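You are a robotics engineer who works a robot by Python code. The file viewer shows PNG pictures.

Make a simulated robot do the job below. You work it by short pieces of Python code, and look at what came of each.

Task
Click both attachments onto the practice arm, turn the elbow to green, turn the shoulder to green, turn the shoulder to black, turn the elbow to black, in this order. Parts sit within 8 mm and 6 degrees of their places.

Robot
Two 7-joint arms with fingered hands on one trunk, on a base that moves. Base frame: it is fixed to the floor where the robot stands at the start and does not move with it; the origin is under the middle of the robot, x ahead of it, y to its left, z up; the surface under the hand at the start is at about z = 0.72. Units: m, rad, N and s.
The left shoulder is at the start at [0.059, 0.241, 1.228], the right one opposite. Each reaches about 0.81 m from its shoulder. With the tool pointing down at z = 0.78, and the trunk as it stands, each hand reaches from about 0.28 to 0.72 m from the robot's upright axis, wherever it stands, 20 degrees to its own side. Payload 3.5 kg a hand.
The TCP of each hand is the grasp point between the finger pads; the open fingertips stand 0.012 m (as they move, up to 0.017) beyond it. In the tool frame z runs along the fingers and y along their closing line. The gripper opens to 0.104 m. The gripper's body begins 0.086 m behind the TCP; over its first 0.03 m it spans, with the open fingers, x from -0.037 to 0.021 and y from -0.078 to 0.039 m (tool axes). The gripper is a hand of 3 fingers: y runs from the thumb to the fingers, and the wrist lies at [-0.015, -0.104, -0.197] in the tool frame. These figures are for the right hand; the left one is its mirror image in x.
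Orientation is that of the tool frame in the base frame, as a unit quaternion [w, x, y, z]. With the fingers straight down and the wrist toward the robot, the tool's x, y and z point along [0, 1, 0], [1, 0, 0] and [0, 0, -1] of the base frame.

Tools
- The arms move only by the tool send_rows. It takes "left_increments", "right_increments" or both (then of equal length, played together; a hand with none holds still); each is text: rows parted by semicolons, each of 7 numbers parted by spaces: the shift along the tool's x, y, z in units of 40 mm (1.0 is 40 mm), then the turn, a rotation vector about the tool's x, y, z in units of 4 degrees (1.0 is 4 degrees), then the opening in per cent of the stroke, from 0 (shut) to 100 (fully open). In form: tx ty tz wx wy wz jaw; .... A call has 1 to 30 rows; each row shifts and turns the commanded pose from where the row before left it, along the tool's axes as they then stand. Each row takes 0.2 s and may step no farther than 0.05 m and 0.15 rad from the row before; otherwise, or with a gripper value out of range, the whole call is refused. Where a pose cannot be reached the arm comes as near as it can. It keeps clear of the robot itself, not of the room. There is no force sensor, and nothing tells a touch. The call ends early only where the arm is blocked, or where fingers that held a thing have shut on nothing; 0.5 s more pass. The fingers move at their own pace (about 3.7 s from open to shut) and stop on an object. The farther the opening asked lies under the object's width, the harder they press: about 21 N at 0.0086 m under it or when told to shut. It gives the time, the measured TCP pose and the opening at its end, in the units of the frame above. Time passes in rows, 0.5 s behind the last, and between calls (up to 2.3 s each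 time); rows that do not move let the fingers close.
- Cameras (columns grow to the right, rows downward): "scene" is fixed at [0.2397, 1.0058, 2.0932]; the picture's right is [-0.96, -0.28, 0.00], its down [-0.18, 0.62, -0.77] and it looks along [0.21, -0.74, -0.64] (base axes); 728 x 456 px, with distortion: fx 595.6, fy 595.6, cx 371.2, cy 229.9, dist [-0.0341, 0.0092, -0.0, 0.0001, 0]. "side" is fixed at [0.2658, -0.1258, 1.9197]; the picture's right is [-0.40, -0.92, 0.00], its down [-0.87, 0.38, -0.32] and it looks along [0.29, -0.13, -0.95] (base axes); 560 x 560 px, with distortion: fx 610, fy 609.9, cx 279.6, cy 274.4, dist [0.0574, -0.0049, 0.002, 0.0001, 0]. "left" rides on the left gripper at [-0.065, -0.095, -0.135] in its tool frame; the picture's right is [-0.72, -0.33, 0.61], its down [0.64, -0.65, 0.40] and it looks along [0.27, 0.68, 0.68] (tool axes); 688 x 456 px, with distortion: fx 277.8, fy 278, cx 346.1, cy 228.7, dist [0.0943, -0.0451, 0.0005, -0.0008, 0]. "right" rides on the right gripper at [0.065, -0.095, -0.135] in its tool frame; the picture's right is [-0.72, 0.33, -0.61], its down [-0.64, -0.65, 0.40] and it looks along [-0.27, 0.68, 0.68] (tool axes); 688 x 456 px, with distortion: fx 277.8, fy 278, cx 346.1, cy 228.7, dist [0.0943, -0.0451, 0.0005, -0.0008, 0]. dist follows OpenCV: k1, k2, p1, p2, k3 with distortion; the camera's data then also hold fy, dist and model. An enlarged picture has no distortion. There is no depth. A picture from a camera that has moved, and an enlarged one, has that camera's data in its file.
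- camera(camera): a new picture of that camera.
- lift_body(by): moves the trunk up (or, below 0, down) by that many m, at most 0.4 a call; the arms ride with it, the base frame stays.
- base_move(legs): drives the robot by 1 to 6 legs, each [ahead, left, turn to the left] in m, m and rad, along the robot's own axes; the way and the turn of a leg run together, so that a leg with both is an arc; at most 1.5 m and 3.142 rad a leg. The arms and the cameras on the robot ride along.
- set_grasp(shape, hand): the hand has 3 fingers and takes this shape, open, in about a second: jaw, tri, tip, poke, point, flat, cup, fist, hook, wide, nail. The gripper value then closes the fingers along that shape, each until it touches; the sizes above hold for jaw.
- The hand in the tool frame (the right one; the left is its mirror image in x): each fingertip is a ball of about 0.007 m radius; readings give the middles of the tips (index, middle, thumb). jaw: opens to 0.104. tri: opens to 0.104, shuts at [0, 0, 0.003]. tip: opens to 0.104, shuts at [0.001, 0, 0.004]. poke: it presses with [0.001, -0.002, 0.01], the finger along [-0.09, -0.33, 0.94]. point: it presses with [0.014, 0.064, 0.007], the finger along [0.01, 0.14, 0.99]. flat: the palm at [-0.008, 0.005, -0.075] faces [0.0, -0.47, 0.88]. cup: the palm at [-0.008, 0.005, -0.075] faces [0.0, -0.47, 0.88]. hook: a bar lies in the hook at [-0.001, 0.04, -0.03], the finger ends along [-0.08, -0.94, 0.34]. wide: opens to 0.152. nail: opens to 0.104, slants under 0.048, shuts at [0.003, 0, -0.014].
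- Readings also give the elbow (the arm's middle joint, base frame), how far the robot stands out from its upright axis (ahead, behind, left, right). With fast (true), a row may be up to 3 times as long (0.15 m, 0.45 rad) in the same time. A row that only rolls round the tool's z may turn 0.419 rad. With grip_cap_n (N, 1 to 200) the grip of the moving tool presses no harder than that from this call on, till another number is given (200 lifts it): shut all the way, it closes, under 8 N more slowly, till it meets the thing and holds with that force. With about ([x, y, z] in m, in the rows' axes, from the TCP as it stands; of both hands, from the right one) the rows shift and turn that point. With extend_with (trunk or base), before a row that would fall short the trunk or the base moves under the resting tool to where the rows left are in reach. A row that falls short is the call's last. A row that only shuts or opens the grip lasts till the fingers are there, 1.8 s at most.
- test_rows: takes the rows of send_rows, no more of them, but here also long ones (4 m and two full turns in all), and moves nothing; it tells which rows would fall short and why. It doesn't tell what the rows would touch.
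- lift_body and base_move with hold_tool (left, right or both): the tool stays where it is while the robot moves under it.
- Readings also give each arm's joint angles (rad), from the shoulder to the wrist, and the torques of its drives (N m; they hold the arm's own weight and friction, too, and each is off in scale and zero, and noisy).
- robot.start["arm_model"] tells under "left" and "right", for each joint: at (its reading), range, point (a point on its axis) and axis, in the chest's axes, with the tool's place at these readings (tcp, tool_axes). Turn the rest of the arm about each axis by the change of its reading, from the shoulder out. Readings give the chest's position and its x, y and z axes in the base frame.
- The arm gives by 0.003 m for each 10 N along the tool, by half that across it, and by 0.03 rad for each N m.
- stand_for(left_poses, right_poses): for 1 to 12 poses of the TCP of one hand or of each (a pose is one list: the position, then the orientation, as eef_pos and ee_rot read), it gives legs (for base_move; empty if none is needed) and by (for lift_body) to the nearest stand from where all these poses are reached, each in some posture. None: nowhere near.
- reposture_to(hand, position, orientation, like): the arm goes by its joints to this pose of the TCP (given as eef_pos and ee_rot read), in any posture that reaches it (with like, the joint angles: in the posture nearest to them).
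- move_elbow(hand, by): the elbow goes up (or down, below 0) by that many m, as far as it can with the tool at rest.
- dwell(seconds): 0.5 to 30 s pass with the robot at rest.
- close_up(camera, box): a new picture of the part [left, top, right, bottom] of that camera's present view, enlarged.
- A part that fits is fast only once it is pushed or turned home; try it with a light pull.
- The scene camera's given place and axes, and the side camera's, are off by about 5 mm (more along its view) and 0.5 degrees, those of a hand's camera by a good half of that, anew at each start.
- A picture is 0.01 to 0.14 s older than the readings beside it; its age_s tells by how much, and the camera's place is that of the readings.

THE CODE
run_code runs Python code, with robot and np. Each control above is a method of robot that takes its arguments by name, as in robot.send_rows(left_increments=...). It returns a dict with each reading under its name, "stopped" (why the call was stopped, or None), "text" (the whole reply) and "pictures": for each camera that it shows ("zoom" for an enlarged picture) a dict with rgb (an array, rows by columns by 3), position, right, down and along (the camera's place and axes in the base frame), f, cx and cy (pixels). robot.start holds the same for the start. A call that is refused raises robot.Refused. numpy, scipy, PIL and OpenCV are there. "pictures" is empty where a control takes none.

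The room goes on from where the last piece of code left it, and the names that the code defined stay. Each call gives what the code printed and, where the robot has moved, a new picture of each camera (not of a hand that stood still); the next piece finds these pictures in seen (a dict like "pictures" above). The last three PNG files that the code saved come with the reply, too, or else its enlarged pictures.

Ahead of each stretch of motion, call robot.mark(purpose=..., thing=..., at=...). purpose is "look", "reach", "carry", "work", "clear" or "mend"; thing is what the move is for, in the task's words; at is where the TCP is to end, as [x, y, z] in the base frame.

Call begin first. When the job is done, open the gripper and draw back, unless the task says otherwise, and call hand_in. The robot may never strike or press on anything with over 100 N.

Request:
begin()

```text
The code runs in /workdir/runs/start0.
time_s: 0.0
left_eef_pos: [0.5356, 0.0117, 1.3069]
left_ee_rot: [0.0, 0.707, 0.708, 0.0]
left_grip_width: 0.1035
left_shape: jaw
left_fingertips: [[-0.0053, 0.0577, 0.0026], [0.0109, 0.059, 0.0044], [0.0001, -0.059, 0.0026]]
left_joint angles: [1.909, -0.009, -0.852, 1.213, 0.859, -2.011, 0.897]
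left_joint torques: [14.35, 1.92, 3.2, 1.78, -0.53, 0.5, 0.05]
left_elbow: [0.3481, 0.2152, 1.3146]
right_eef_pos: [0.3467, -0.3643, 1.1565]
right_ee_rot: [0.0, 0.706, 0.708, 0.0]
right_grip_width: 0.1036
right_shape: jaw
right_fingertips: [[0.0056, 0.0587, 0.0026], [-0.011, 0.0595, 0.0049], [0.0002, -0.0587, 0.0019]]
right_joint angles: [0.644, 2.306, -0.351, 2.41, 1.838, -0.745, 0.627]
right_joint torques: [2.92, 8.01, 5.49, -3.03, -0.24, 0.4, 0.01]
right_elbow: [-0.0169, -0.471, 1.4083]
trunk travel left (down, up): [-0.324, 0.43]
robot x, y, heading: [-0.0008, -0.0006, 0.001]
stands out: [0.611, 0.24, 0.305, 0.547]
chest position: [0.0389, -0.0005, 1.2296]
chest axes: [[0.9941, 0.0, -0.1089], [0.0, 1.0, 0.0], [0.1089, 0.0, 0.9941]]
at 0 s; pictures: scene, right, left, side
```

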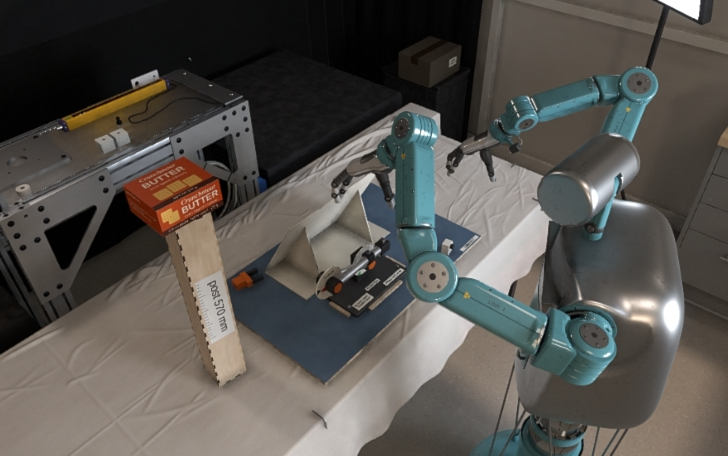

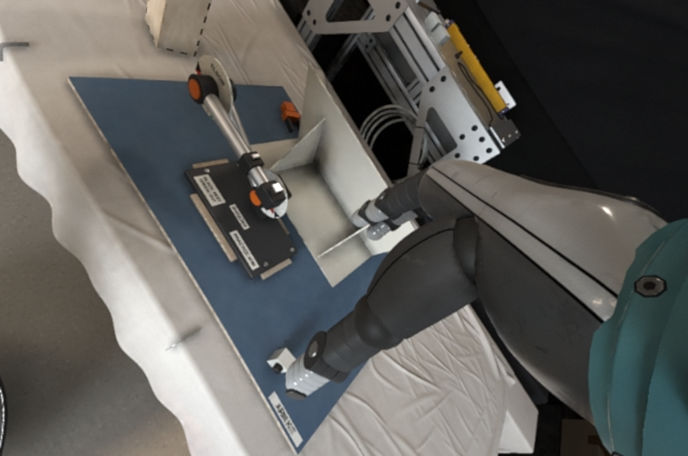

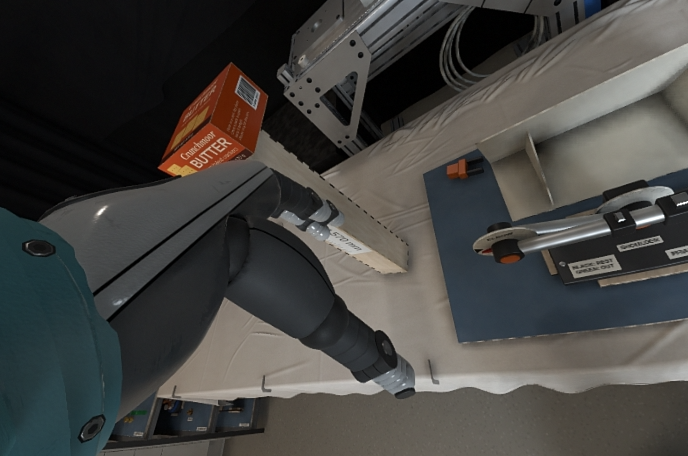

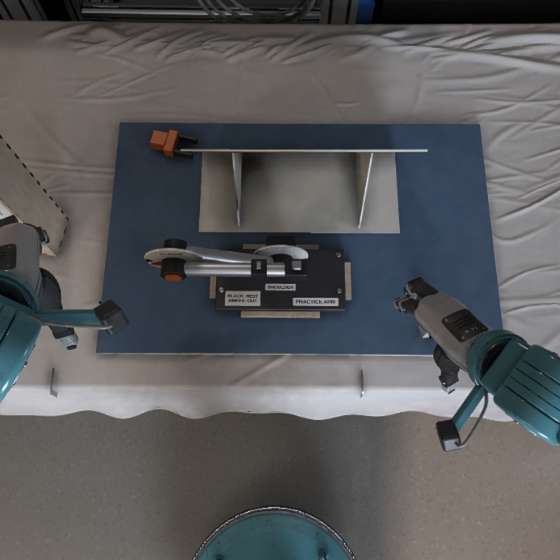

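```python
from PIL import Image
print(robot.start.keys())
print(robot.start['arm_model'])
def zoom(cam, box, name):
    r = robot.close_up(camera=cam, box=box)
    p = r['pictures']['zoom']
    Image.fromarray(p['rgb']).save(name)
    return p
z1=zoom('side',[130,200,370,340],'a.png')
z2=zoom('scene',[290,220,420,330],'b.png')
z3=zoom('right',[160,40,330,290],'c.png')
print({k:v for k,v in z1.items() if k!='rgb'}, z1['rgb'].shape)
```

```text
dict_keys(['stopped', 'text', 'time_s', 'left_eef_pos', 'left_ee_rot', 'left_grip_width', 'left_shape', 'left_fingertips', 'left_joint angles', 'left_joint torques', 'left_elbow', 'right_eef_pos', 'right_ee_rot', 'right_grip_width', 'right_shape', 'right_fingertips', 'right_joint angles', 'right_joint torques', 'right_elbow', 'trunk travel left (down, up)', 'robot x, y, heading', 'stands out', 'chest position', 'chest axes', 'pictures', 'arm_model'])
{'left': {'at': [1.90904, -0.00855, -0.85137, 1.21265, 0.85957, -2.0101, 0.89727], 'range': [[-1.15192, 2.96706], [-0.40143, 2.56563], [-2.56563, 2.56563], [0.03491, 2.51327], [-2.86234, 2.86234], [-2.00713, 2.00713], [-3.00197, 3.00197]], 'point': [[0.02, 0.1735, 0.0], [0.02, 0.2405, 0.0], [0.1053, 0.2397, 0.03], [0.298, 0.2163, 0.1179], [0.3364, 0.1606, 0.1826], [0.3591, 0.0267, 0.3145], [0.3968, 0.0267, 0.2744]], 'axis': [[0.0, -1.0, 0.0], [-0.3319, 0.0, 0.9433], [-0.9433, 0.0086, -0.3319], [0.2443, -0.6589, -0.7114], [-0.1201, 0.7075, -0.6965], [-0.5695, -0.6237, -0.5354], [-0.6849, 0.0, 0.7286]], 'slides': [False, False, False, False, False, False, False], 'tcp': [0.4843, 0.0116, 0.1297], 'tool_axes': [[-0.0001, 1.0, 0.0], [0.9941, 0.0, 0.1085], [0.1085, 0.0, -0.9941]]}, 'right': {'at': [0.64333, 2.30506, -0.35046, 2.41013, 1.83766, -0.74543, 0.62675], 'range': [[-1.15192, 2.96706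], [-0.40143, 2.56563], [-2.56563, 2.56563], [0.03491, 2.51327], [-2.86234, 2.86234], [-2.00713, 2.00713], [-3.00197, 3.00197]], 'point': [[0.02, -0.1735, 0.0], [0.02, -0.2405, 0.0], [-0.0164, -0.3077, 0.0485], [-0.0752, -0.471, 0.172], [0.0168, -0.4547, 0.1758], [0.1878, -0.3792, 0.1458], [0.2255, -0.3791, 0.1057]], 'axis': [[0.0, -1.0, 0.0], [-0.8001, 0.0, -0.5998], [-0.4019, -0.7423, 0.5361], [-0.1436, 0.6293, 0.7638], [0.9032, 0.3988, -0.1588], [0.428, -0.8094, 0.4021], [0.6852, 0.0005, -0.7284]], 'slides': [False, False, False, False, False, False, False], 'tcp': [0.3131, -0.364, -0.0389], 'tool_axes': [[-0.001, 1.0, -0.0002], [0.9941, 0.001, 0.1089], [0.1089, -0.0001, -0.9941]]}}
{'position': array([ 0.2658, -0.1258,  1.9197]), 'right': array([-0.3976, -0.9176,  0.    ]), 'down': array([-0.8698,  0.3769, -0.3185]), 'along': array([ 0.2922, -0.1266, -0.9479]), 'f': 1427.1, 'cx': 348.7, 'cy': 290.3, 'age_s': 0.041} (560, 560, 3)
at 0 s; pictures: a.png, b.png, c.png
```

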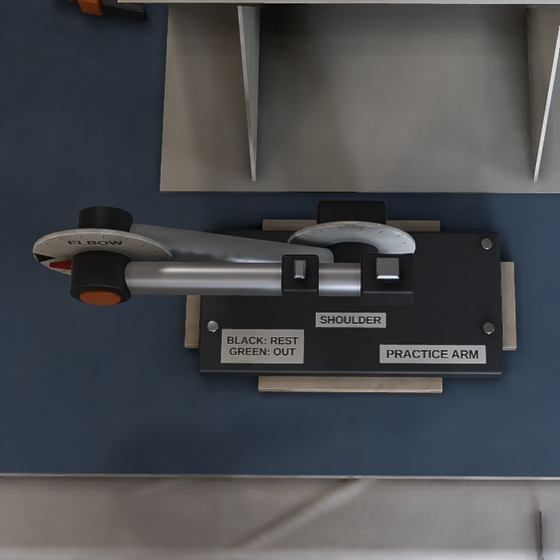

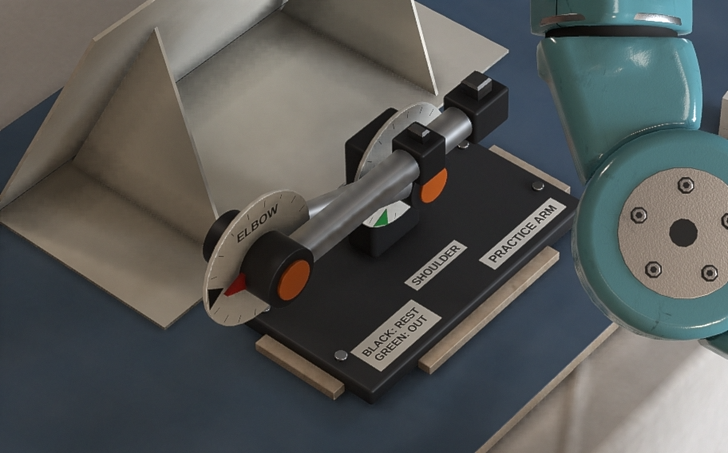

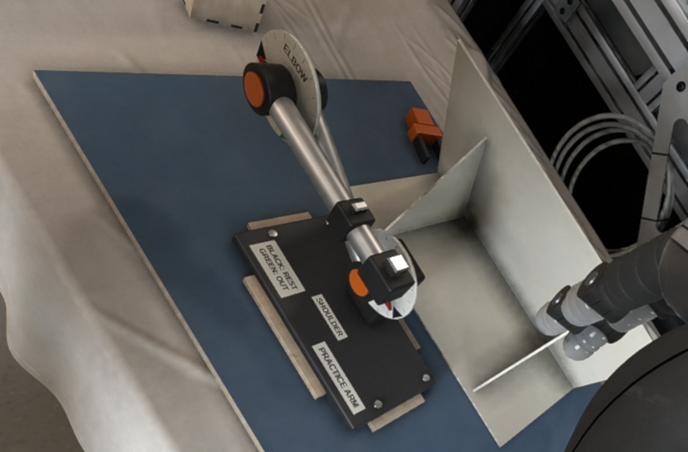

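```python
z4=zoom('side',[135,110,215,175],'a.png')
z5=zoom('scene',[218,255,280,300],'b.png')
z6=zoom('right',[245,330,325,390],'c.png')
```

```text
at 0 s; pictures: a.png, b.png, c.png
```

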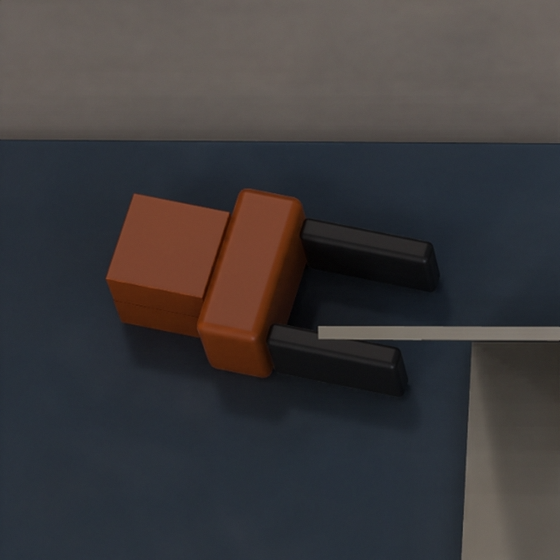

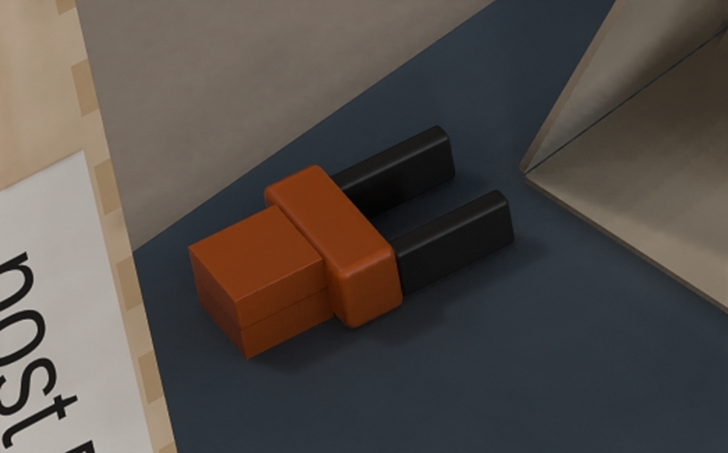

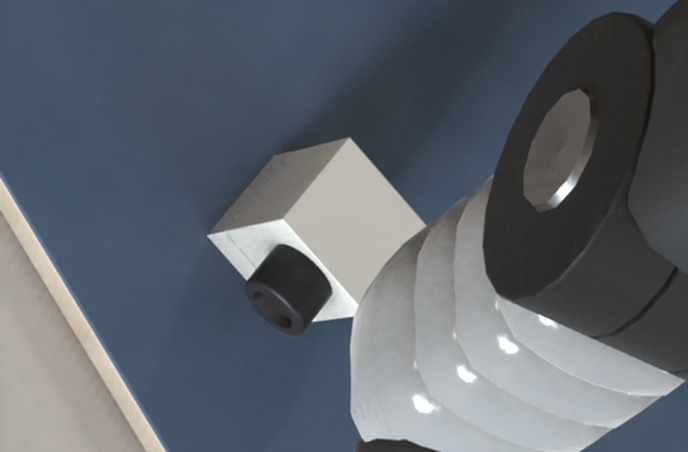

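```python
z7=zoom('left',[430,145,500,195],'a.png')
z8=zoom('scene',[420,225,490,270],'b.png')
z9=zoom('right',[255,90,330,140],'c.png')
```

```text
at 0 s; pictures: a.png, b.png, c.png
```

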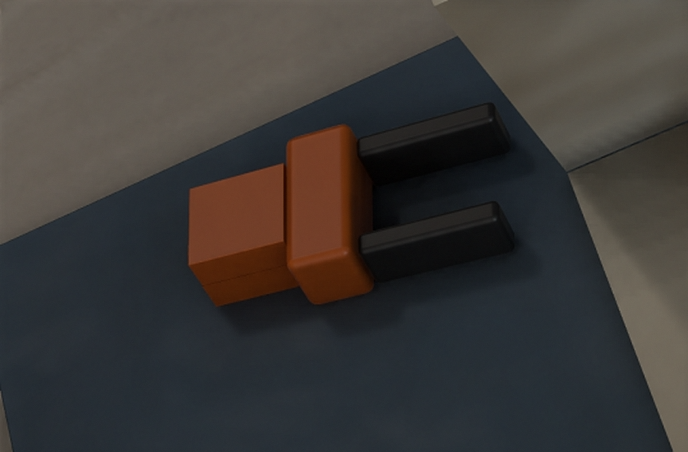

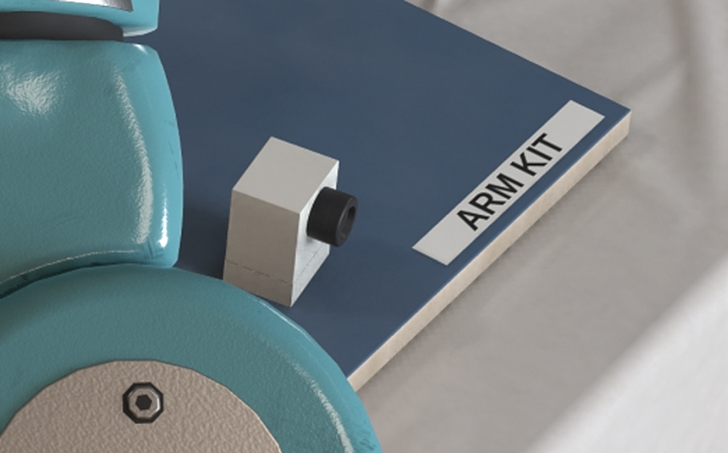

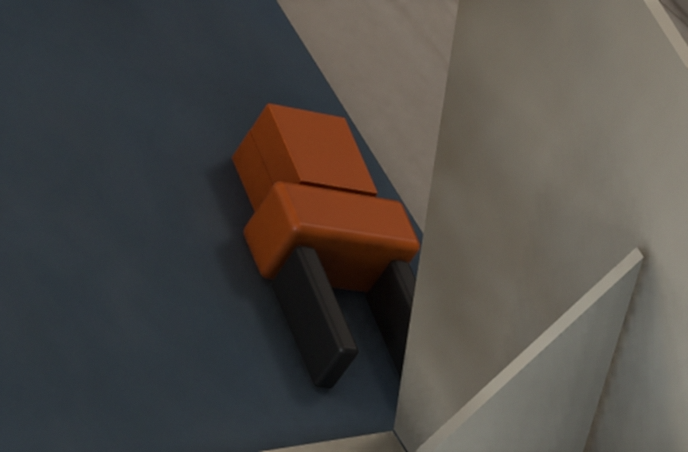

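```python
z10=zoom('left',[460,160,688,300],'a.png')
z11=zoom('scene',[310,230,400,305],'b.png')
z12=zoom('right',[215,140,315,230],'c.png')
```

```text
at 0 s; pictures: a.png, b.png, c.png
```

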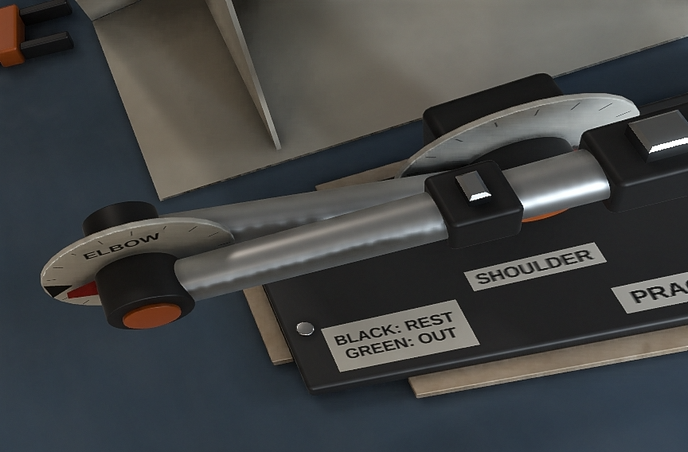

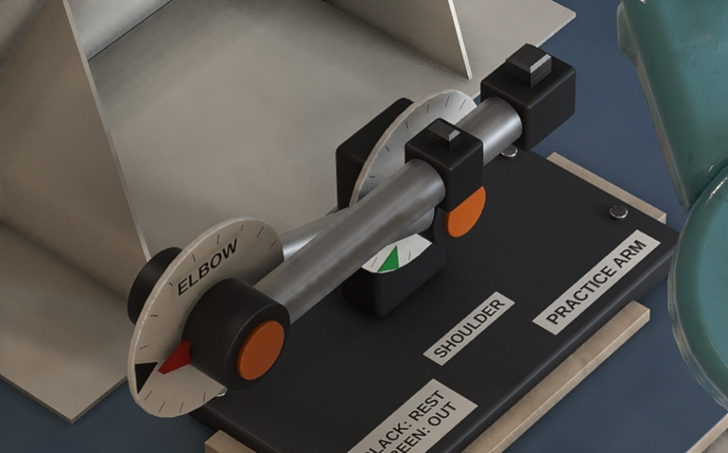

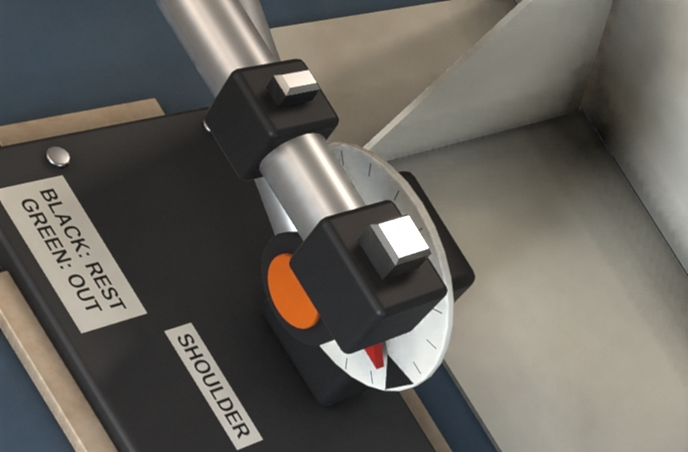

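```python
import cv2
from scipy.spatial.transform import Rotation as Rot
def ray(p,u,v):
    if 'dist' in p and p['dist'] is not None:
        K=np.array([[p['f'],0,p['cx']],[0,p.get('fy',p['f']),p['cy']],[0,0,1]])
        x,y=cv2.undistortPoints(np.array([[[u,v]]],float),K,np.array(p['dist'],float))[0,0]
    else:
        x=(u-p['cx'])/p['f']; y=(v-p['cy'])/p['f']
    d=np.array(p['right'])*x+np.array(p['down'])*y+np.array(p['along'])
    return np.array(p['position'],float), d/np.linalg.norm(d)
def tri(*obs):
    A=np.zeros((3,3));b=np.zeros(3);rs=[]
    for p,u,v in obs:
        o,d=ray(p,u,v);M=np.eye(3)-np.outer(d,d);A+=M;b+=M@o;rs.append((o,M))
    X=np.linalg.solve(A,b)
    return X,[round(1000*np.linalg.norm(M@(X-o)),1) for o,M in rs]
def onz(p,u,v,z):
    o,d=ray(p,u,v);return o+d*(z-o[2])/d[2]
def proj(p,X):
    X=np.atleast_2d(X)-np.array(p['position'])
    c=np.stack([X@np.array(p['right']),X@np.array(p['down']),X@np.array(p['along'])],1)
    K=np.array([[p['f'],0,p['cx']],[0,p.get('fy',p['f']),p['cy']],[0,0,1]])
    dist=np.array(p['dist'],float) if p.get('dist') is not None else np.zeros(5)
    return cv2.projectPoints(c,np.zeros(3),np.zeros(3),K,dist)[0][:,0]
np.set_printoptions(precision=4,suppress=True,linewidth=150)
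P0=robot.start['pictures']
for k in P0: print(k,{a:b for a,b in P0[k].items() if a!='rgb'})
z13=zoom('side',[240,232,320,292],'a.png')
z14=zoom('scene',[350,232,394,264],'b.png')
z15=zoom('left',[595,175,688,240],'c.png')
```

```text
scene {'position': array([0.2397, 1.0058, 2.0932]), 'right': array([-0.9607, -0.2775,  0.    ]), 'down': array([-0.1784,  0.6176, -0.766 ]), 'along': array([ 0.2126, -0.7359, -0.6428]), 'f': 595.6, 'cx': 371.2, 'cy': 229.9, 'fy': 595.6, 'dist': array([-0.0341,  0.0092, -0.    ,  0.0001,  0.    ]), 'model': 'radial', 'age_s': 0.04}
right {'position': array([ 0.2515, -0.2993,  1.2915]), 'right': array([ 0.3267, -0.7187,  0.6139]), 'down': array([-0.6525, -0.6414, -0.4035]), 'along': array([ 0.6838, -0.2687, -0.6784]), 'f': 277.8, 'cx': 346.1, 'cy': 228.7, 'fy': 278.0, 'dist': array([ 0.0943, -0.0451,  0.0005, -0.0008,  0.    ]), 'model': 'radial', 'age_s': 0.028}
left {'position': array([ 0.4394, -0.0534,  1.4396]), 'right': array([-0.3263, -0.72  , -0.6126]), 'down': array([-0.6535,  0.64  , -0.4041]), 'along': array([ 0.6829,  0.2685, -0.6793]), 'f': 277.8, 'cx': 346.1, 'cy': 228.7, 'fy': 278.0, 'dist': array([ 0.0943, -0.0451,  0.0005, -0.0008,  0.    ]), 'model': 'radial', 'age_s': 0.028}
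side {'position': array([ 0.2658, -0.1258,  1.9197]), 'right': array([-0.3976, -0.9176,  0.    ]), 'down': array([-0.8698,  0.3769, -0.3185]), 'along': array([ 0.2922, -0.1266, -0.9479]), 'f': 610.0, 'cx': 279.6, 'cy': 274.4, 'fy': 609.9, 'dist': array([ 0.0574, -0.0049,  0.002 ,  0.0001,  0.    ]), 'model': 'radial', 'age_s': 0.041}
at 0 s; pictures: a.png, b.png, c.png
```

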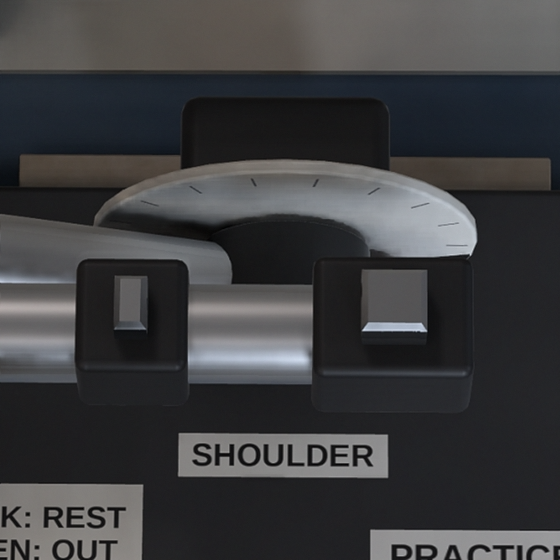

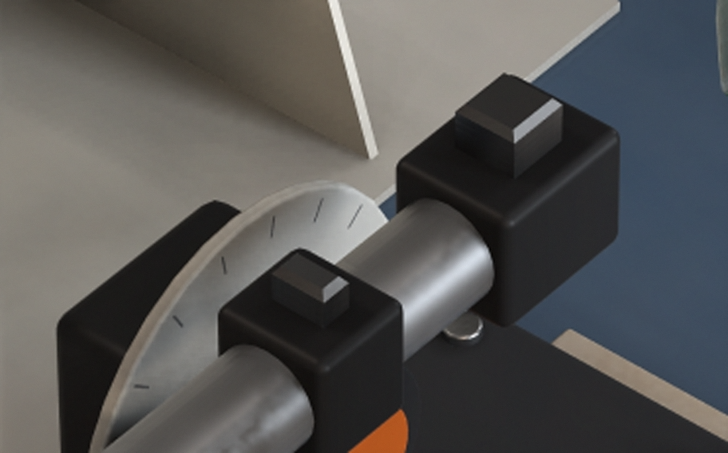

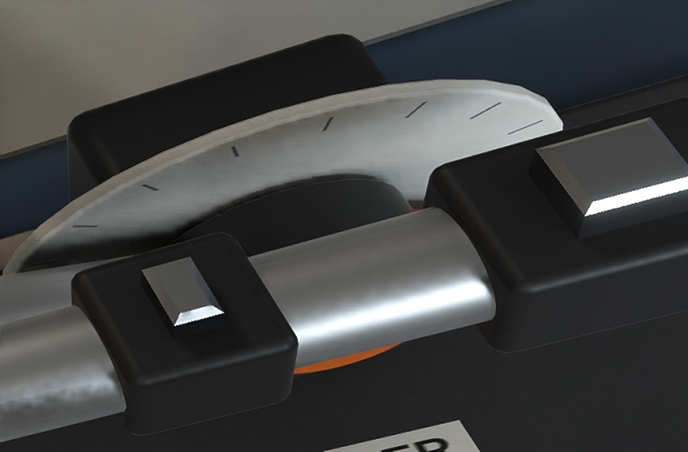

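```python
print('small',tri((z13,130,299),(z14,310,271),(z15,182,286),(z12,297,82)))
print('big',tri((z13,394.5,296),(z14,509,100),(z15,620,161),(z12,402,237)))
print('elbow cap',tri((z1,100,298),(z11,260,350),(z10,152,316),(z3,254,89)))
# gripper attachment's cube top corners
print('g1',tri((z4,135,195),(z5,189,246),(z7,190,189),(z9,345,117)))
print('g2',tri((z4,108,277),(z5,237,302),(z7,189,264),(z9,269,103)))
print('g3',tri((z4,204,298),(z5,323,259),(z7,284,241),(z9,300,181)))
print('g4',tri((z4,229,212),(z5,276,207),(z7,283,164),(z9,377,194)))
print('g2b',tri((z4,122,322),(z5,246,358),(z7,215,306),(z9,232,158)))
# camera attachment
print('c1',tri((z6,349,138),(z8,232,189)))
print('c2',tri((z6,284,219),(z8,299,212)))
print('c2b',tri((z6,207,236),(z8,291,306)))
for n,(c,b) in {'a':('side',[90,110,183,203]),'b':('side',[85,290,178,383]),'c':('side',[410,100,503,193])}.items():
    globals()['zs'+n]=zoom(c,b,n+'.png')
```

```text
small (array([ 0.6068, -0.2358,  0.924 ]), [np.float64(4.6), np.float64(1.4), np.float64(1.3), np.float64(3.3)])
big (array([ 0.5803, -0.2949,  0.9284]), [np.float64(4.3), np.float64(1.2), np.float64(1.5), np.float64(3.3)])
elbow cap (array([ 0.6529, -0.0918,  0.8993]), [np.float64(5.2), np.float64(1.4), np.float64(0.8), np.float64(3.5)])
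g1 (array([ 1.039 , -0.165 ,  0.7574]), [np.float64(3.6), np.float64(1.0), np.float64(0.2), np.float64(3.6)])
g2 (array([ 1.0146, -0.1474,  0.757 ]), [np.float64(3.1), np.float64(0.6), np.float64(0.0), np.float64(3.5)])
g3 (array([ 0.9965, -0.172 ,  0.7567]), [np.float64(3.3), np.float64(0.7), np.float64(0.2), np.float64(3.3)])
g4 (array([ 1.0216, -0.1897,  0.7566]), [np.float64(3.2), np.float64(0.5), np.float64(0.2), np.float64(3.6)])
g2b (array([ 1.0149, -0.1469,  0.7312]), [np.float64(3.8), np.float64(0.9), np.float64(0.3), np.float64(3.5)])
c1 (array([ 0.4297, -0.5026,  0.7734]), [np.float64(1.9), np.float64(1.9)])
c2 (array([ 0.4062, -0.4972,  0.7735]), [np.float64(1.9), np.float64(1.9)])
c2b (array([ 0.4056, -0.497 ,  0.7316]), [np.float64(2.1), np.float64(2.1)])
at 0 s; pictures: a.png, b.png, c.png
```

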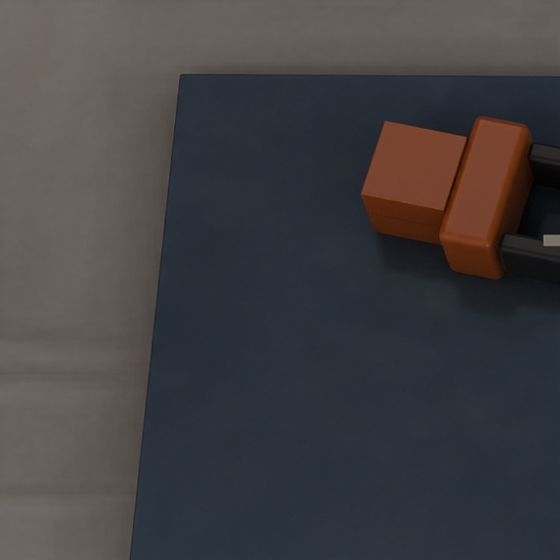

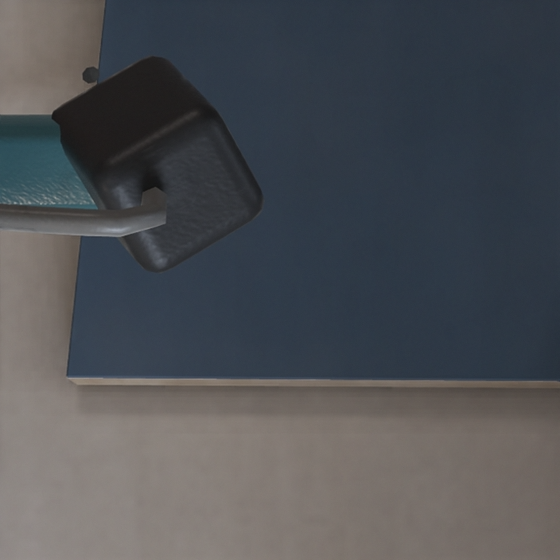

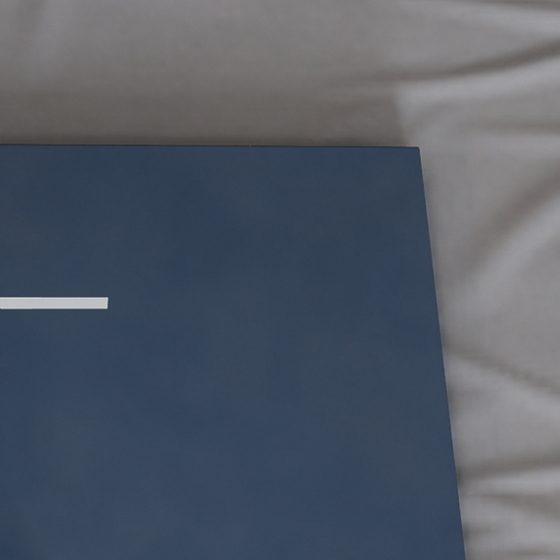

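```python
y1=zoom('scene',[110,140,350,400],'a.png')
y2=zoom('left',[150,50,430,290],'b.png')
y3=zoom('scene',[250,150,420,310],'c.png')
```

```text
at 0 s; pictures: a.png, b.png, c.png
```

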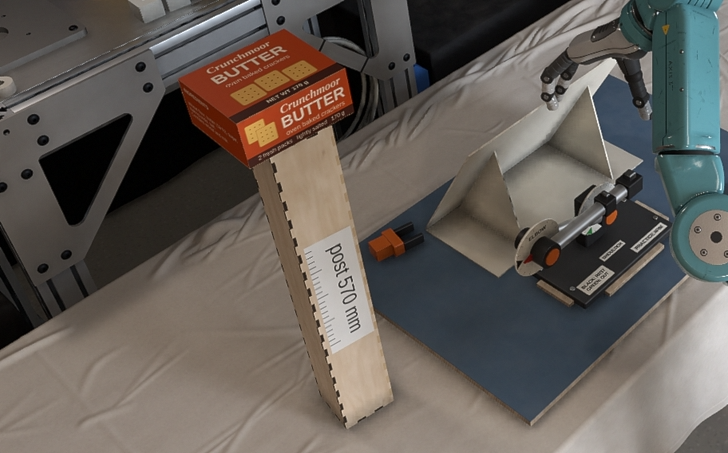

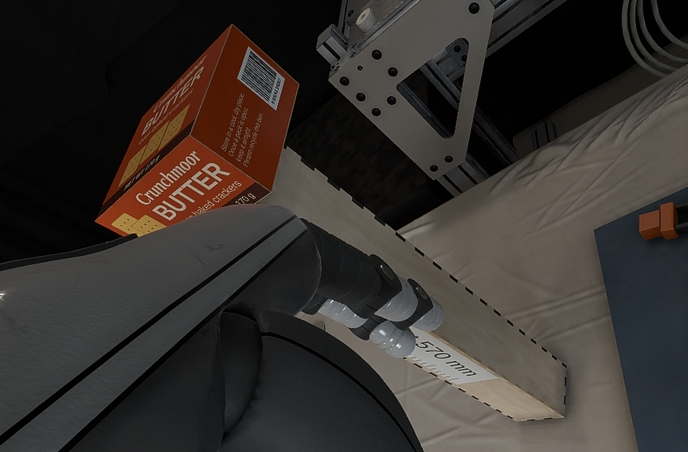

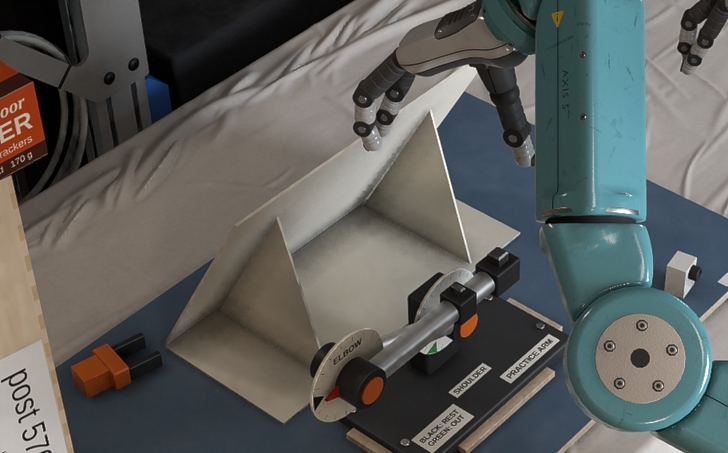

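```python
y4=zoom('scene',[280,355,380,440],'a.png')
y5=zoom('left',[410,315,520,395],'b.png')
y6=zoom('right',[0,30,114,106],'c.png')
```

```text
at 0 s; pictures: a.png, b.png, c.png
```

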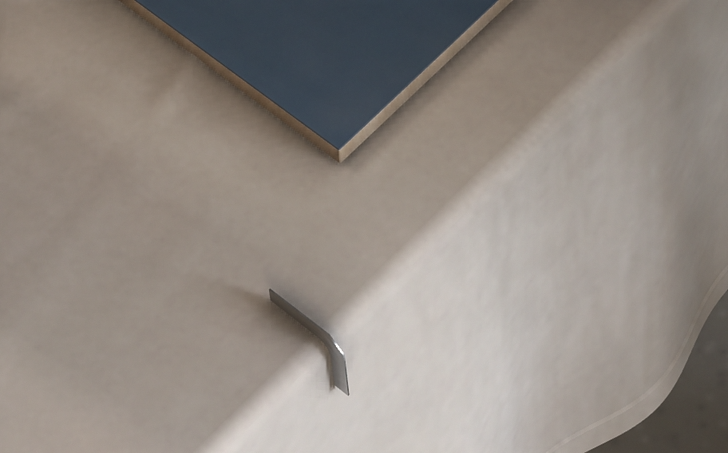

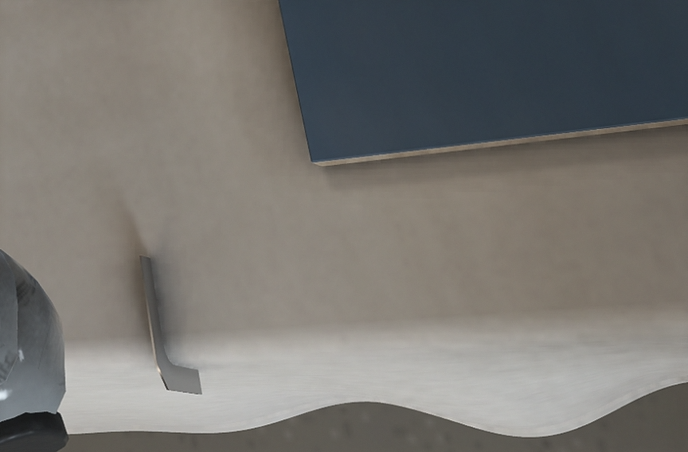

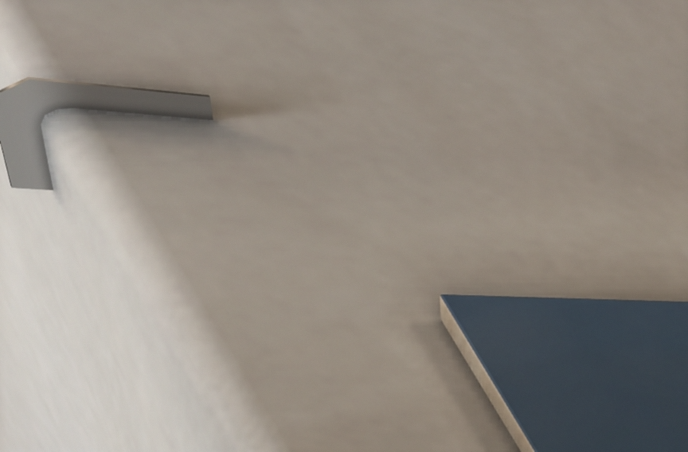

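```python
y7=zoom('scene',[430,115,540,190],'a.png')
y8=zoom('side',[375,270,505,400],'b.png')
y9=zoom('right',[235,375,350,455],'c.png')
def Rq(q): return Rot.from_quat([q[1],q[2],q[3],q[0]]).as_matrix()
def qR(R):
    q=Rot.from_matrix(R).as_quat(); return [float(q[3]),float(q[0]),float(q[1]),float(q[2])]
S=robot.start
tips=np.array(S['right_eef_pos'])+np.array(S['right_fingertips'])@Rq(S['right_ee_rot']).T
print(proj(y7,tips),proj(y8,tips),proj(y9,tips))
```

```text
[[155.6401 360.6289]
 [159.8334 344.7352]
 [414.4994 393.5327]] [[114.6545 134.6711]
 [160.7732 113.3895]
 [318.047  485.1972]] [[ 719.7134 -902.4392]
 [ 799.0818 -817.8169]
 [ 341.669    50.9246]]
at 0 s; pictures: a.png, b.png, c.png
```

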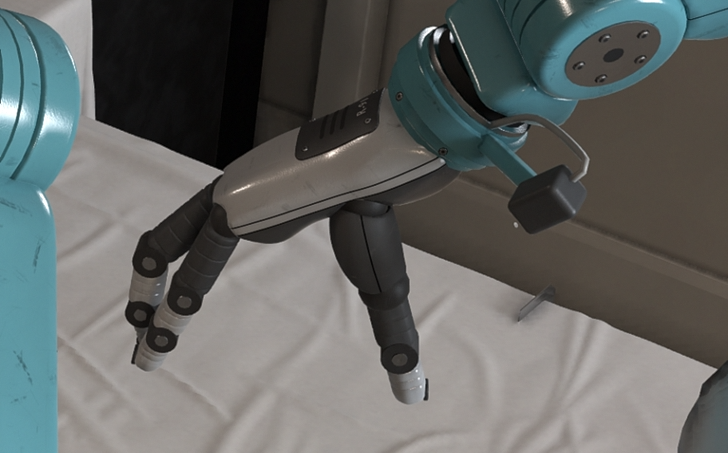

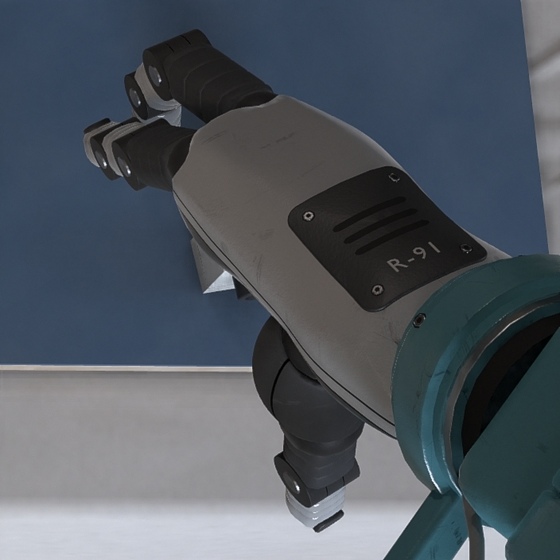

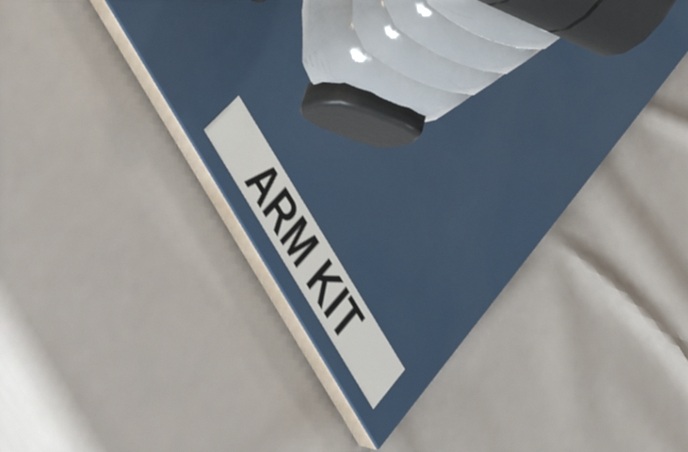

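```python
from scipy.optimize import least_squares
def camname(p):
    if 'cam' in p: return p['cam']
    for k in P0:
        if np.linalg.norm(np.array(p['position'])-P0[k]['position'])<0.01: return k
def corr(p,C):
    c=C[camname(p)]
    R=np.stack([p['right'],p['down'],p['along']],1)
    U_,_,V_=np.linalg.svd(R);R=U_@V_
    R2=R@Rot.from_rotvec(c[:3]).as_matrix()
    q=dict(p);q['cam']=camname(p);q['position']=np.array(p['position'])+R@c[3:];q['right'],q['down'],q['along']=R2.T
    return q
OBS={
'small':[(z13,130,299),(z14,310,271),(z15,182,286),(z12,297,82)],
'big':[(z13,394.5,296),(z14,509,100),(z15,620,161),(z12,402,237)],
'ecap':[(z1,100,298),(z11,260,350),(z10,152,316),(z3,254,89)],
'g1':[(z4,135,195),(z5,189,246),(z7,190,189),(z9,345,117)],
'g2':[(z4,108,277),(z5,237,302),(z7,189,264),(z9,269,103)],
'g3':[(z4,204,298),(z5,323,259),(z7,284,241),(z9,300,181)],
'g4':[(z4,229,212),(z5,276,207),(z7,283,164),(z9,377,194)],
'g2b':[(z4,122,322),(z5,246,358),(z7,215,306),(z9,232,158)],
'c1':[(z6,349,138),(z8,232,189)],
'c2':[(z6,284,219),(z8,299,212)],
'c2b':[(z6,207,236),(z8,291,306),(y8,202,293)],
'mNL':[(zsb,67,377),(y4,339,150),(y5,311,162),(y6,440,295)],
'mFL':[(zsa,180,74),(y2,594,230)],
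'mNR':[(z8,631,109),(y9,378,449)],
'lab1':[(z8,412,247),(y9,239,95)],
'lab2':[(z8,571,100),(y9,405,370)],
'clip':[(y4,269,289),(y5,140,256),(y6,209,95)],
'wNL':[(z1,160,191),(z11,73,420),(z10,160,200)],
'boltNL':[(z1,212,326),(z2,341,355),(z10,305,328),(z12,58,156)],
'boltNR':[(z1,489,328),(z11,618,211),(z3,379,404)],
'sh1':[(z13,178,433),(z11,423,354),(z10,465,272),(z12,164,330)],
'sh2':[(z13,387,478),(z11,514,301),(z10,608,261),(z12,236,449)],
}
cams=['scene','side','left','right']
KNOWN=[(tips[2],[(y7,409,388),(y8,312,507)],0.003),(tips[0],[(y7,150,358)],0.003)]
def BA(OBS,KNOWN,verbose=True):
    names=list(OBS)
    def res(x,ret=False):
        C={c:x[6*i:6*i+6] for i,c in enumerate(cams)}
        r=[];cache={};pts={}
        def cp(p):
            if id(p) not in cache: cache[id(p)]=corr(p,C)
            return cache[id(p)]
        for n in names:
            rays=[ray(cp(p),u,v) for p,u,v in OBS[n]]
            A=np.zeros((3,3));b=np.zeros(3)
            Ms=[np.eye(3)-np.outer(d,d) for o,d in rays]
            for (o,d),M in zip(rays,Ms):A+=M;b+=M@o
            X=np.linalg.solve(A,b);e=[M@(X-o) for (o,d),M in zip(rays,Ms)]
            pts[n]=(X,[round(float(np.linalg.norm(k))*1000,1) for k in e])
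            r+=list(np.concatenate(e)/0.0005)
        for X,ob,s in KNOWN:
            for p,u,v in ob:
                o,d=ray(cp(p),u,v);r+=list((np.eye(3)-np.outer(d,d))@(X-o)/s)
        zs=np.array([pts[n][0][2] for n in ['mNL','mFL','mNR','g2b','c2b','lab1','lab2']])
        r+=list((zs-zs.mean())/0.0007)
        for c in cams:
            k=1 if c in('scene','side') else 0.55
            r+=list(C[c][:3]/(np.radians(0.35)*k))+list(C[c][3:]/(np.array([.0035,.0035,.006])*k))
        if ret: return C,pts
        return np.array(r)
    s=least_squares(res,np.zeros(24),x_scale=0.005)
    C,pts=res(s.x,True)
    if verbose:
        for c in C: print(c,np.degrees(C[c][:3]),C[c][3:]*1000)
        for n in pts: print(n,*pts[n])
    return C,pts
C,pts=BA(OBS,KNOWN)
d=pts['mNR'][0]-pts['mNL'][0];print(np.degrees(np.arctan2(d[1],d[0])),np.linalg.norm(d))
d=pts['mFL'][0]-pts['mNL'][0];print(np.degrees(np.arctan2(d[1],d[0])),np.linalg.norm(d))
d=pts['boltNR'][0]-pts['boltNL'][0];print(np.degrees(np.arctan2(d[1],d[0])),np.linalg.norm(d))
d=pts['big'][0]-pts['small'][0];print(np.degrees(np.arctan2(d[1],d[0])),np.linalg.norm(d))
```

```text
scene [ 0.0762 -0.1427  0.157 ] [5.7134 2.9296 6.6758]
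side [ 0.0707  0.1031 -0.1563] [ 0.8103 -3.5616  4.5931]
left [0.1021 0.0234 0.2171] [-0.4004 -0.3894 -3.0968]
right [-0.1824 -0.1696  0.2248] [-0.3804 -0.6076 -2.0462]
small [ 0.6067 -0.2372  0.9236] [0.3, 0.2, 0.4, 0.3]
big [ 0.5804 -0.2964  0.9275] [0.4, 0.0, 0.7, 0.3]
ecap [ 0.6525 -0.0931  0.8998] [0.6, 0.4, 0.5, 0.9]
g1 [ 1.0387 -0.167   0.7575] [0.6, 0.3, 0.1, 0.5]
g2 [ 1.0142 -0.1494  0.7571] [0.1, 0.8, 0.2, 0.5]
g3 [ 0.9962 -0.174   0.7567] [0.3, 0.2, 0.1, 0.2]
g4 [ 1.0214 -0.1918  0.7564] [0.3, 0.5, 0.1, 0.4]
g2b [ 1.0145 -0.1489  0.7313] [0.5, 0.3, 0.3, 0.3]
c1 [ 0.4283 -0.5012  0.7726] [0.2, 0.2]
c2 [ 0.4047 -0.4956  0.7729] [0.2, 0.2]
c2b [ 0.4038 -0.4946  0.7319] [0.4, 0.1, 0.3]
mNL [0.6301 0.1042 0.7306] [0.5, 0.2, 0.5, 0.5]
mFL [ 1.1049 -0.105   0.7306] [0.5, 0.5]
mNR [ 0.3091 -0.6288  0.7306] [0.4, 0.4]
lab1 [ 0.3702 -0.5357  0.7313] [0.4, 0.4]
lab2 [ 0.3299 -0.6281  0.7305] [0.4, 0.4]
clip [0.6368 0.1893 0.7281] [0.3, 0.2, 0.4]
wNL [ 0.7874 -0.1708  0.7347] [0.3, 0.1, 0.3]
boltNL [ 0.647  -0.1672  0.7498] [0.4, 0.1, 0.1, 0.5]
boltNR [ 0.5524 -0.384   0.7501] [1.0, 0.4, 1.2]
sh1 [ 0.6218 -0.2518  0.7464] [2.6, 2.9, 2.5, 7.8]
sh2 [ 0.5877 -0.3027  0.7487] [0.5, 0.8, 0.5, 0.2]
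-113.65081944222453 0.8002440584552092
-23.78311552179494 0.5188822052877454
-113.5525914092336 0.23653450391121858
-113.97819023824852 0.06495124181509612
at 0 s; pictures: none, as the robot has not moved
```

```python
OBS['sh1'][3]=(z12,190,323)
C,pts=BA(OBS,KNOWN,False)
for c in C: print(c,np.degrees(C[c][:3]),C[c][3:]*1000)
d=pts['mNR'][0]-pts['mNL'][0];YAW=np.arctan2(d[1],d[0])+np.pi/2;print(np.degrees(YAW))
RM=Rot.from_euler('z',YAW).as_matrix()
toM=lambda X:np.array(X)@RM
toB=lambda X:np.array(X)@RM.T
for n in pts: print(n,toM(pts[n][0]),pts[n][1])
def T(*obs):
    X,e=tri(*[(corr(p,C),u,v) for p,u,v in obs]);return toM(X),[float(k) for k in e]
def Z(p,u,v,z): return toM(onz(corr(p,C),u,v,z))
def ONA(p,u,v,a):
    o,d=ray(corr(p,C),u,v);o=toM(o);d=toM(d);return o+d*(a-o[0])/d[0]
print('post base',T((y1,393,400),(y2,565,417)),Z(y1,347,428,0.72),Z(y2,566,366,0.72),Z(y1,320,395,.72))
print('box top NR',T((y1,346,68),(y2,190,135)),'FR',T((y1,285,29),(y2,232,24)),'NL',T((y1,236,124),(y2,95,221)))
print('wall top L',T((z4,318,331),(y3,235,224),(z3,459,41)))
print('wall top R',T((zsc,108,303),(y3,477,70)))
print('wall foot L',T((z5,523,172),(z7,568,172),(z9,395,431)))
print('gusset top',T((y3,278,217),(z3,486,139)))
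print('table edge',Z(y5,400,335,0.72),Z(y4,450,205,0.72))
print('shoulder cap',T((z11,466,211),(z12,294,291)))
print('cam att', Z(z8,272,136,.7728),Z(z8,339,161,.7728),Z(z8,299,212,.7728),Z(z8,232,189,.7728))
print('lens',T((z8,346,221),(z6,274,307)))
print('finger tips',T((z4,432,243),(z5,438,125),(z7,492,102)),T((z4,396,366),(z5,508,203),(z7,501,222)))
print('robot base edge', Z(P0['side'],275,507,0.3),Z(P0['side'],275,507,0.1))
```

```text
scene [ 0.0252 -0.1541  0.1687] [4.7551 2.1051 0.3623]
side [ 0.1217  0.1179 -0.1919] [ 0.6915 -3.6007  2.9587]
left [0.0995 0.0283 0.1314] [-0.732  -0.5516 -2.2112]
right [-0.1836 -0.1422  0.2336] [-0.8419  0.5808 -1.7463]
-23.684073178282624
small [0.6527 0.0265 0.9211] [0.4, 0.4, 0.1, 0.6]
big [ 0.6524 -0.0386  0.9249] [0.5, 0.2, 0.4, 0.3]
ecap [0.6366 0.1775 0.8972] [0.5, 0.4, 0.4, 0.4]
g1 [1.0221 0.2656 0.7541] [0.5, 0.2, 0.1, 0.2]
g2 [0.9924 0.2719 0.7537] [0.2, 0.6, 0.3, 0.2]
g3 [0.9858 0.242  0.7533] [0.3, 0.0, 0.3, 0.2]
g4 [1.0161 0.2358 0.753 ] [0.3, 0.5, 0.2, 0.2]
g2b [0.9925 0.2725 0.7278] [0.4, 0.4, 0.4, 0.4]
c1 [ 0.5947 -0.2884  0.7692] [0.0, 0.0]
c2 [ 0.5707 -0.2926  0.7696] [0.0, 0.0]
c2b [ 0.57   -0.2924  0.7279] [0.2, 0.1, 0.3]
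mNL [0.5364 0.3499 0.727 ] [0.5, 0.0, 0.4, 0.1]
mFL [1.0581 0.3494 0.727 ] [0.4, 0.4]
mNR [ 0.5364 -0.4537  0.7271] [0.1, 0.1]
lab1 [ 0.5551 -0.3435  0.7279] [0.2, 0.2]
lab2 [ 0.5553 -0.4448  0.7269] [0.1, 0.1]
clip [0.5082 0.431  0.7245] [0.1, 0.2, 0.2]
wNL [0.7925 0.1605 0.7311] [0.3, 0.2, 0.3]
boltNL [0.6616 0.1071 0.7463] [0.3, 0.1, 0.2, 0.2]
boltNR [ 0.6621 -0.1305  0.7464] [0.6, 0.3, 0.7]
sh1 [0.6749 0.0185 0.7443] [0.1, 0.1, 0.3, 0.2]
sh2 [ 0.6618 -0.0415  0.7451] [0.3, 0.7, 0.2, 0.4]
post base (array([0.7438, 0.4549, 0.7147]), [0.4, 0.4]) [0.7557 0.5391 0.72  ] [0.8249 0.4389 0.72  ] [0.8398 0.5263 0.72  ]
box top NR (array([0.7403, 0.4185, 1.353 ]), [0.1, 0.1]) FR (array([0.8728, 0.4122, 1.3531]), [0.1, 0.1]) NL (array([0.7495, 0.5725, 1.3532]), [0.1, 0.1])
wall top L (array([0.8355, 0.1604, 0.9935]), [1.2, 1.2, 1.1])
wall top R (array([ 0.8756, -0.2775,  0.9315]), [2.2, 2.2])
wall foot L (array([0.9848, 0.161 , 0.7311]), [0.5, 0.5, 0.1])
gusset top (array([0.8643, 0.0755, 0.934 ]), [0.6, 0.6])
table edge [0.4727 0.3321 0.72  ] [0.4735 0.3348 0.72  ]
shoulder cap (array([ 0.6707, -0.0114,  0.8281]), [0.4, 0.4])
cam att [ 0.5977 -0.3157  0.7728] [ 0.5731 -0.3194  0.7728] [ 0.5689 -0.2895  0.7728] [ 0.5926 -0.2849  0.7728]
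lens (array([ 0.5622, -0.3093,  0.7591]), [0.1, 0.1])
finger tips (array([1.0097, 0.1733, 0.7467]), [0.1, 0.0, 0.1]) (array([0.9667, 0.1823, 0.7446]), [0.7, 0.2, 0.8])
robot base edge [ 0.2421 -0.003   0.3   ] [ 0.2352 -0.0023  0.1   ]
at 0 s; pictures: none, as the robot has not moved
```

```python
d1=zoom('scene',[308,262,356,304],'a.png')
d2=zoom('scene',[342,242,392,284],'b.png')
d3=zoom('right',[175,48,260,128],'c.png')
```

```text
at 0 s; pictures: a.png, b.png, c.png
```

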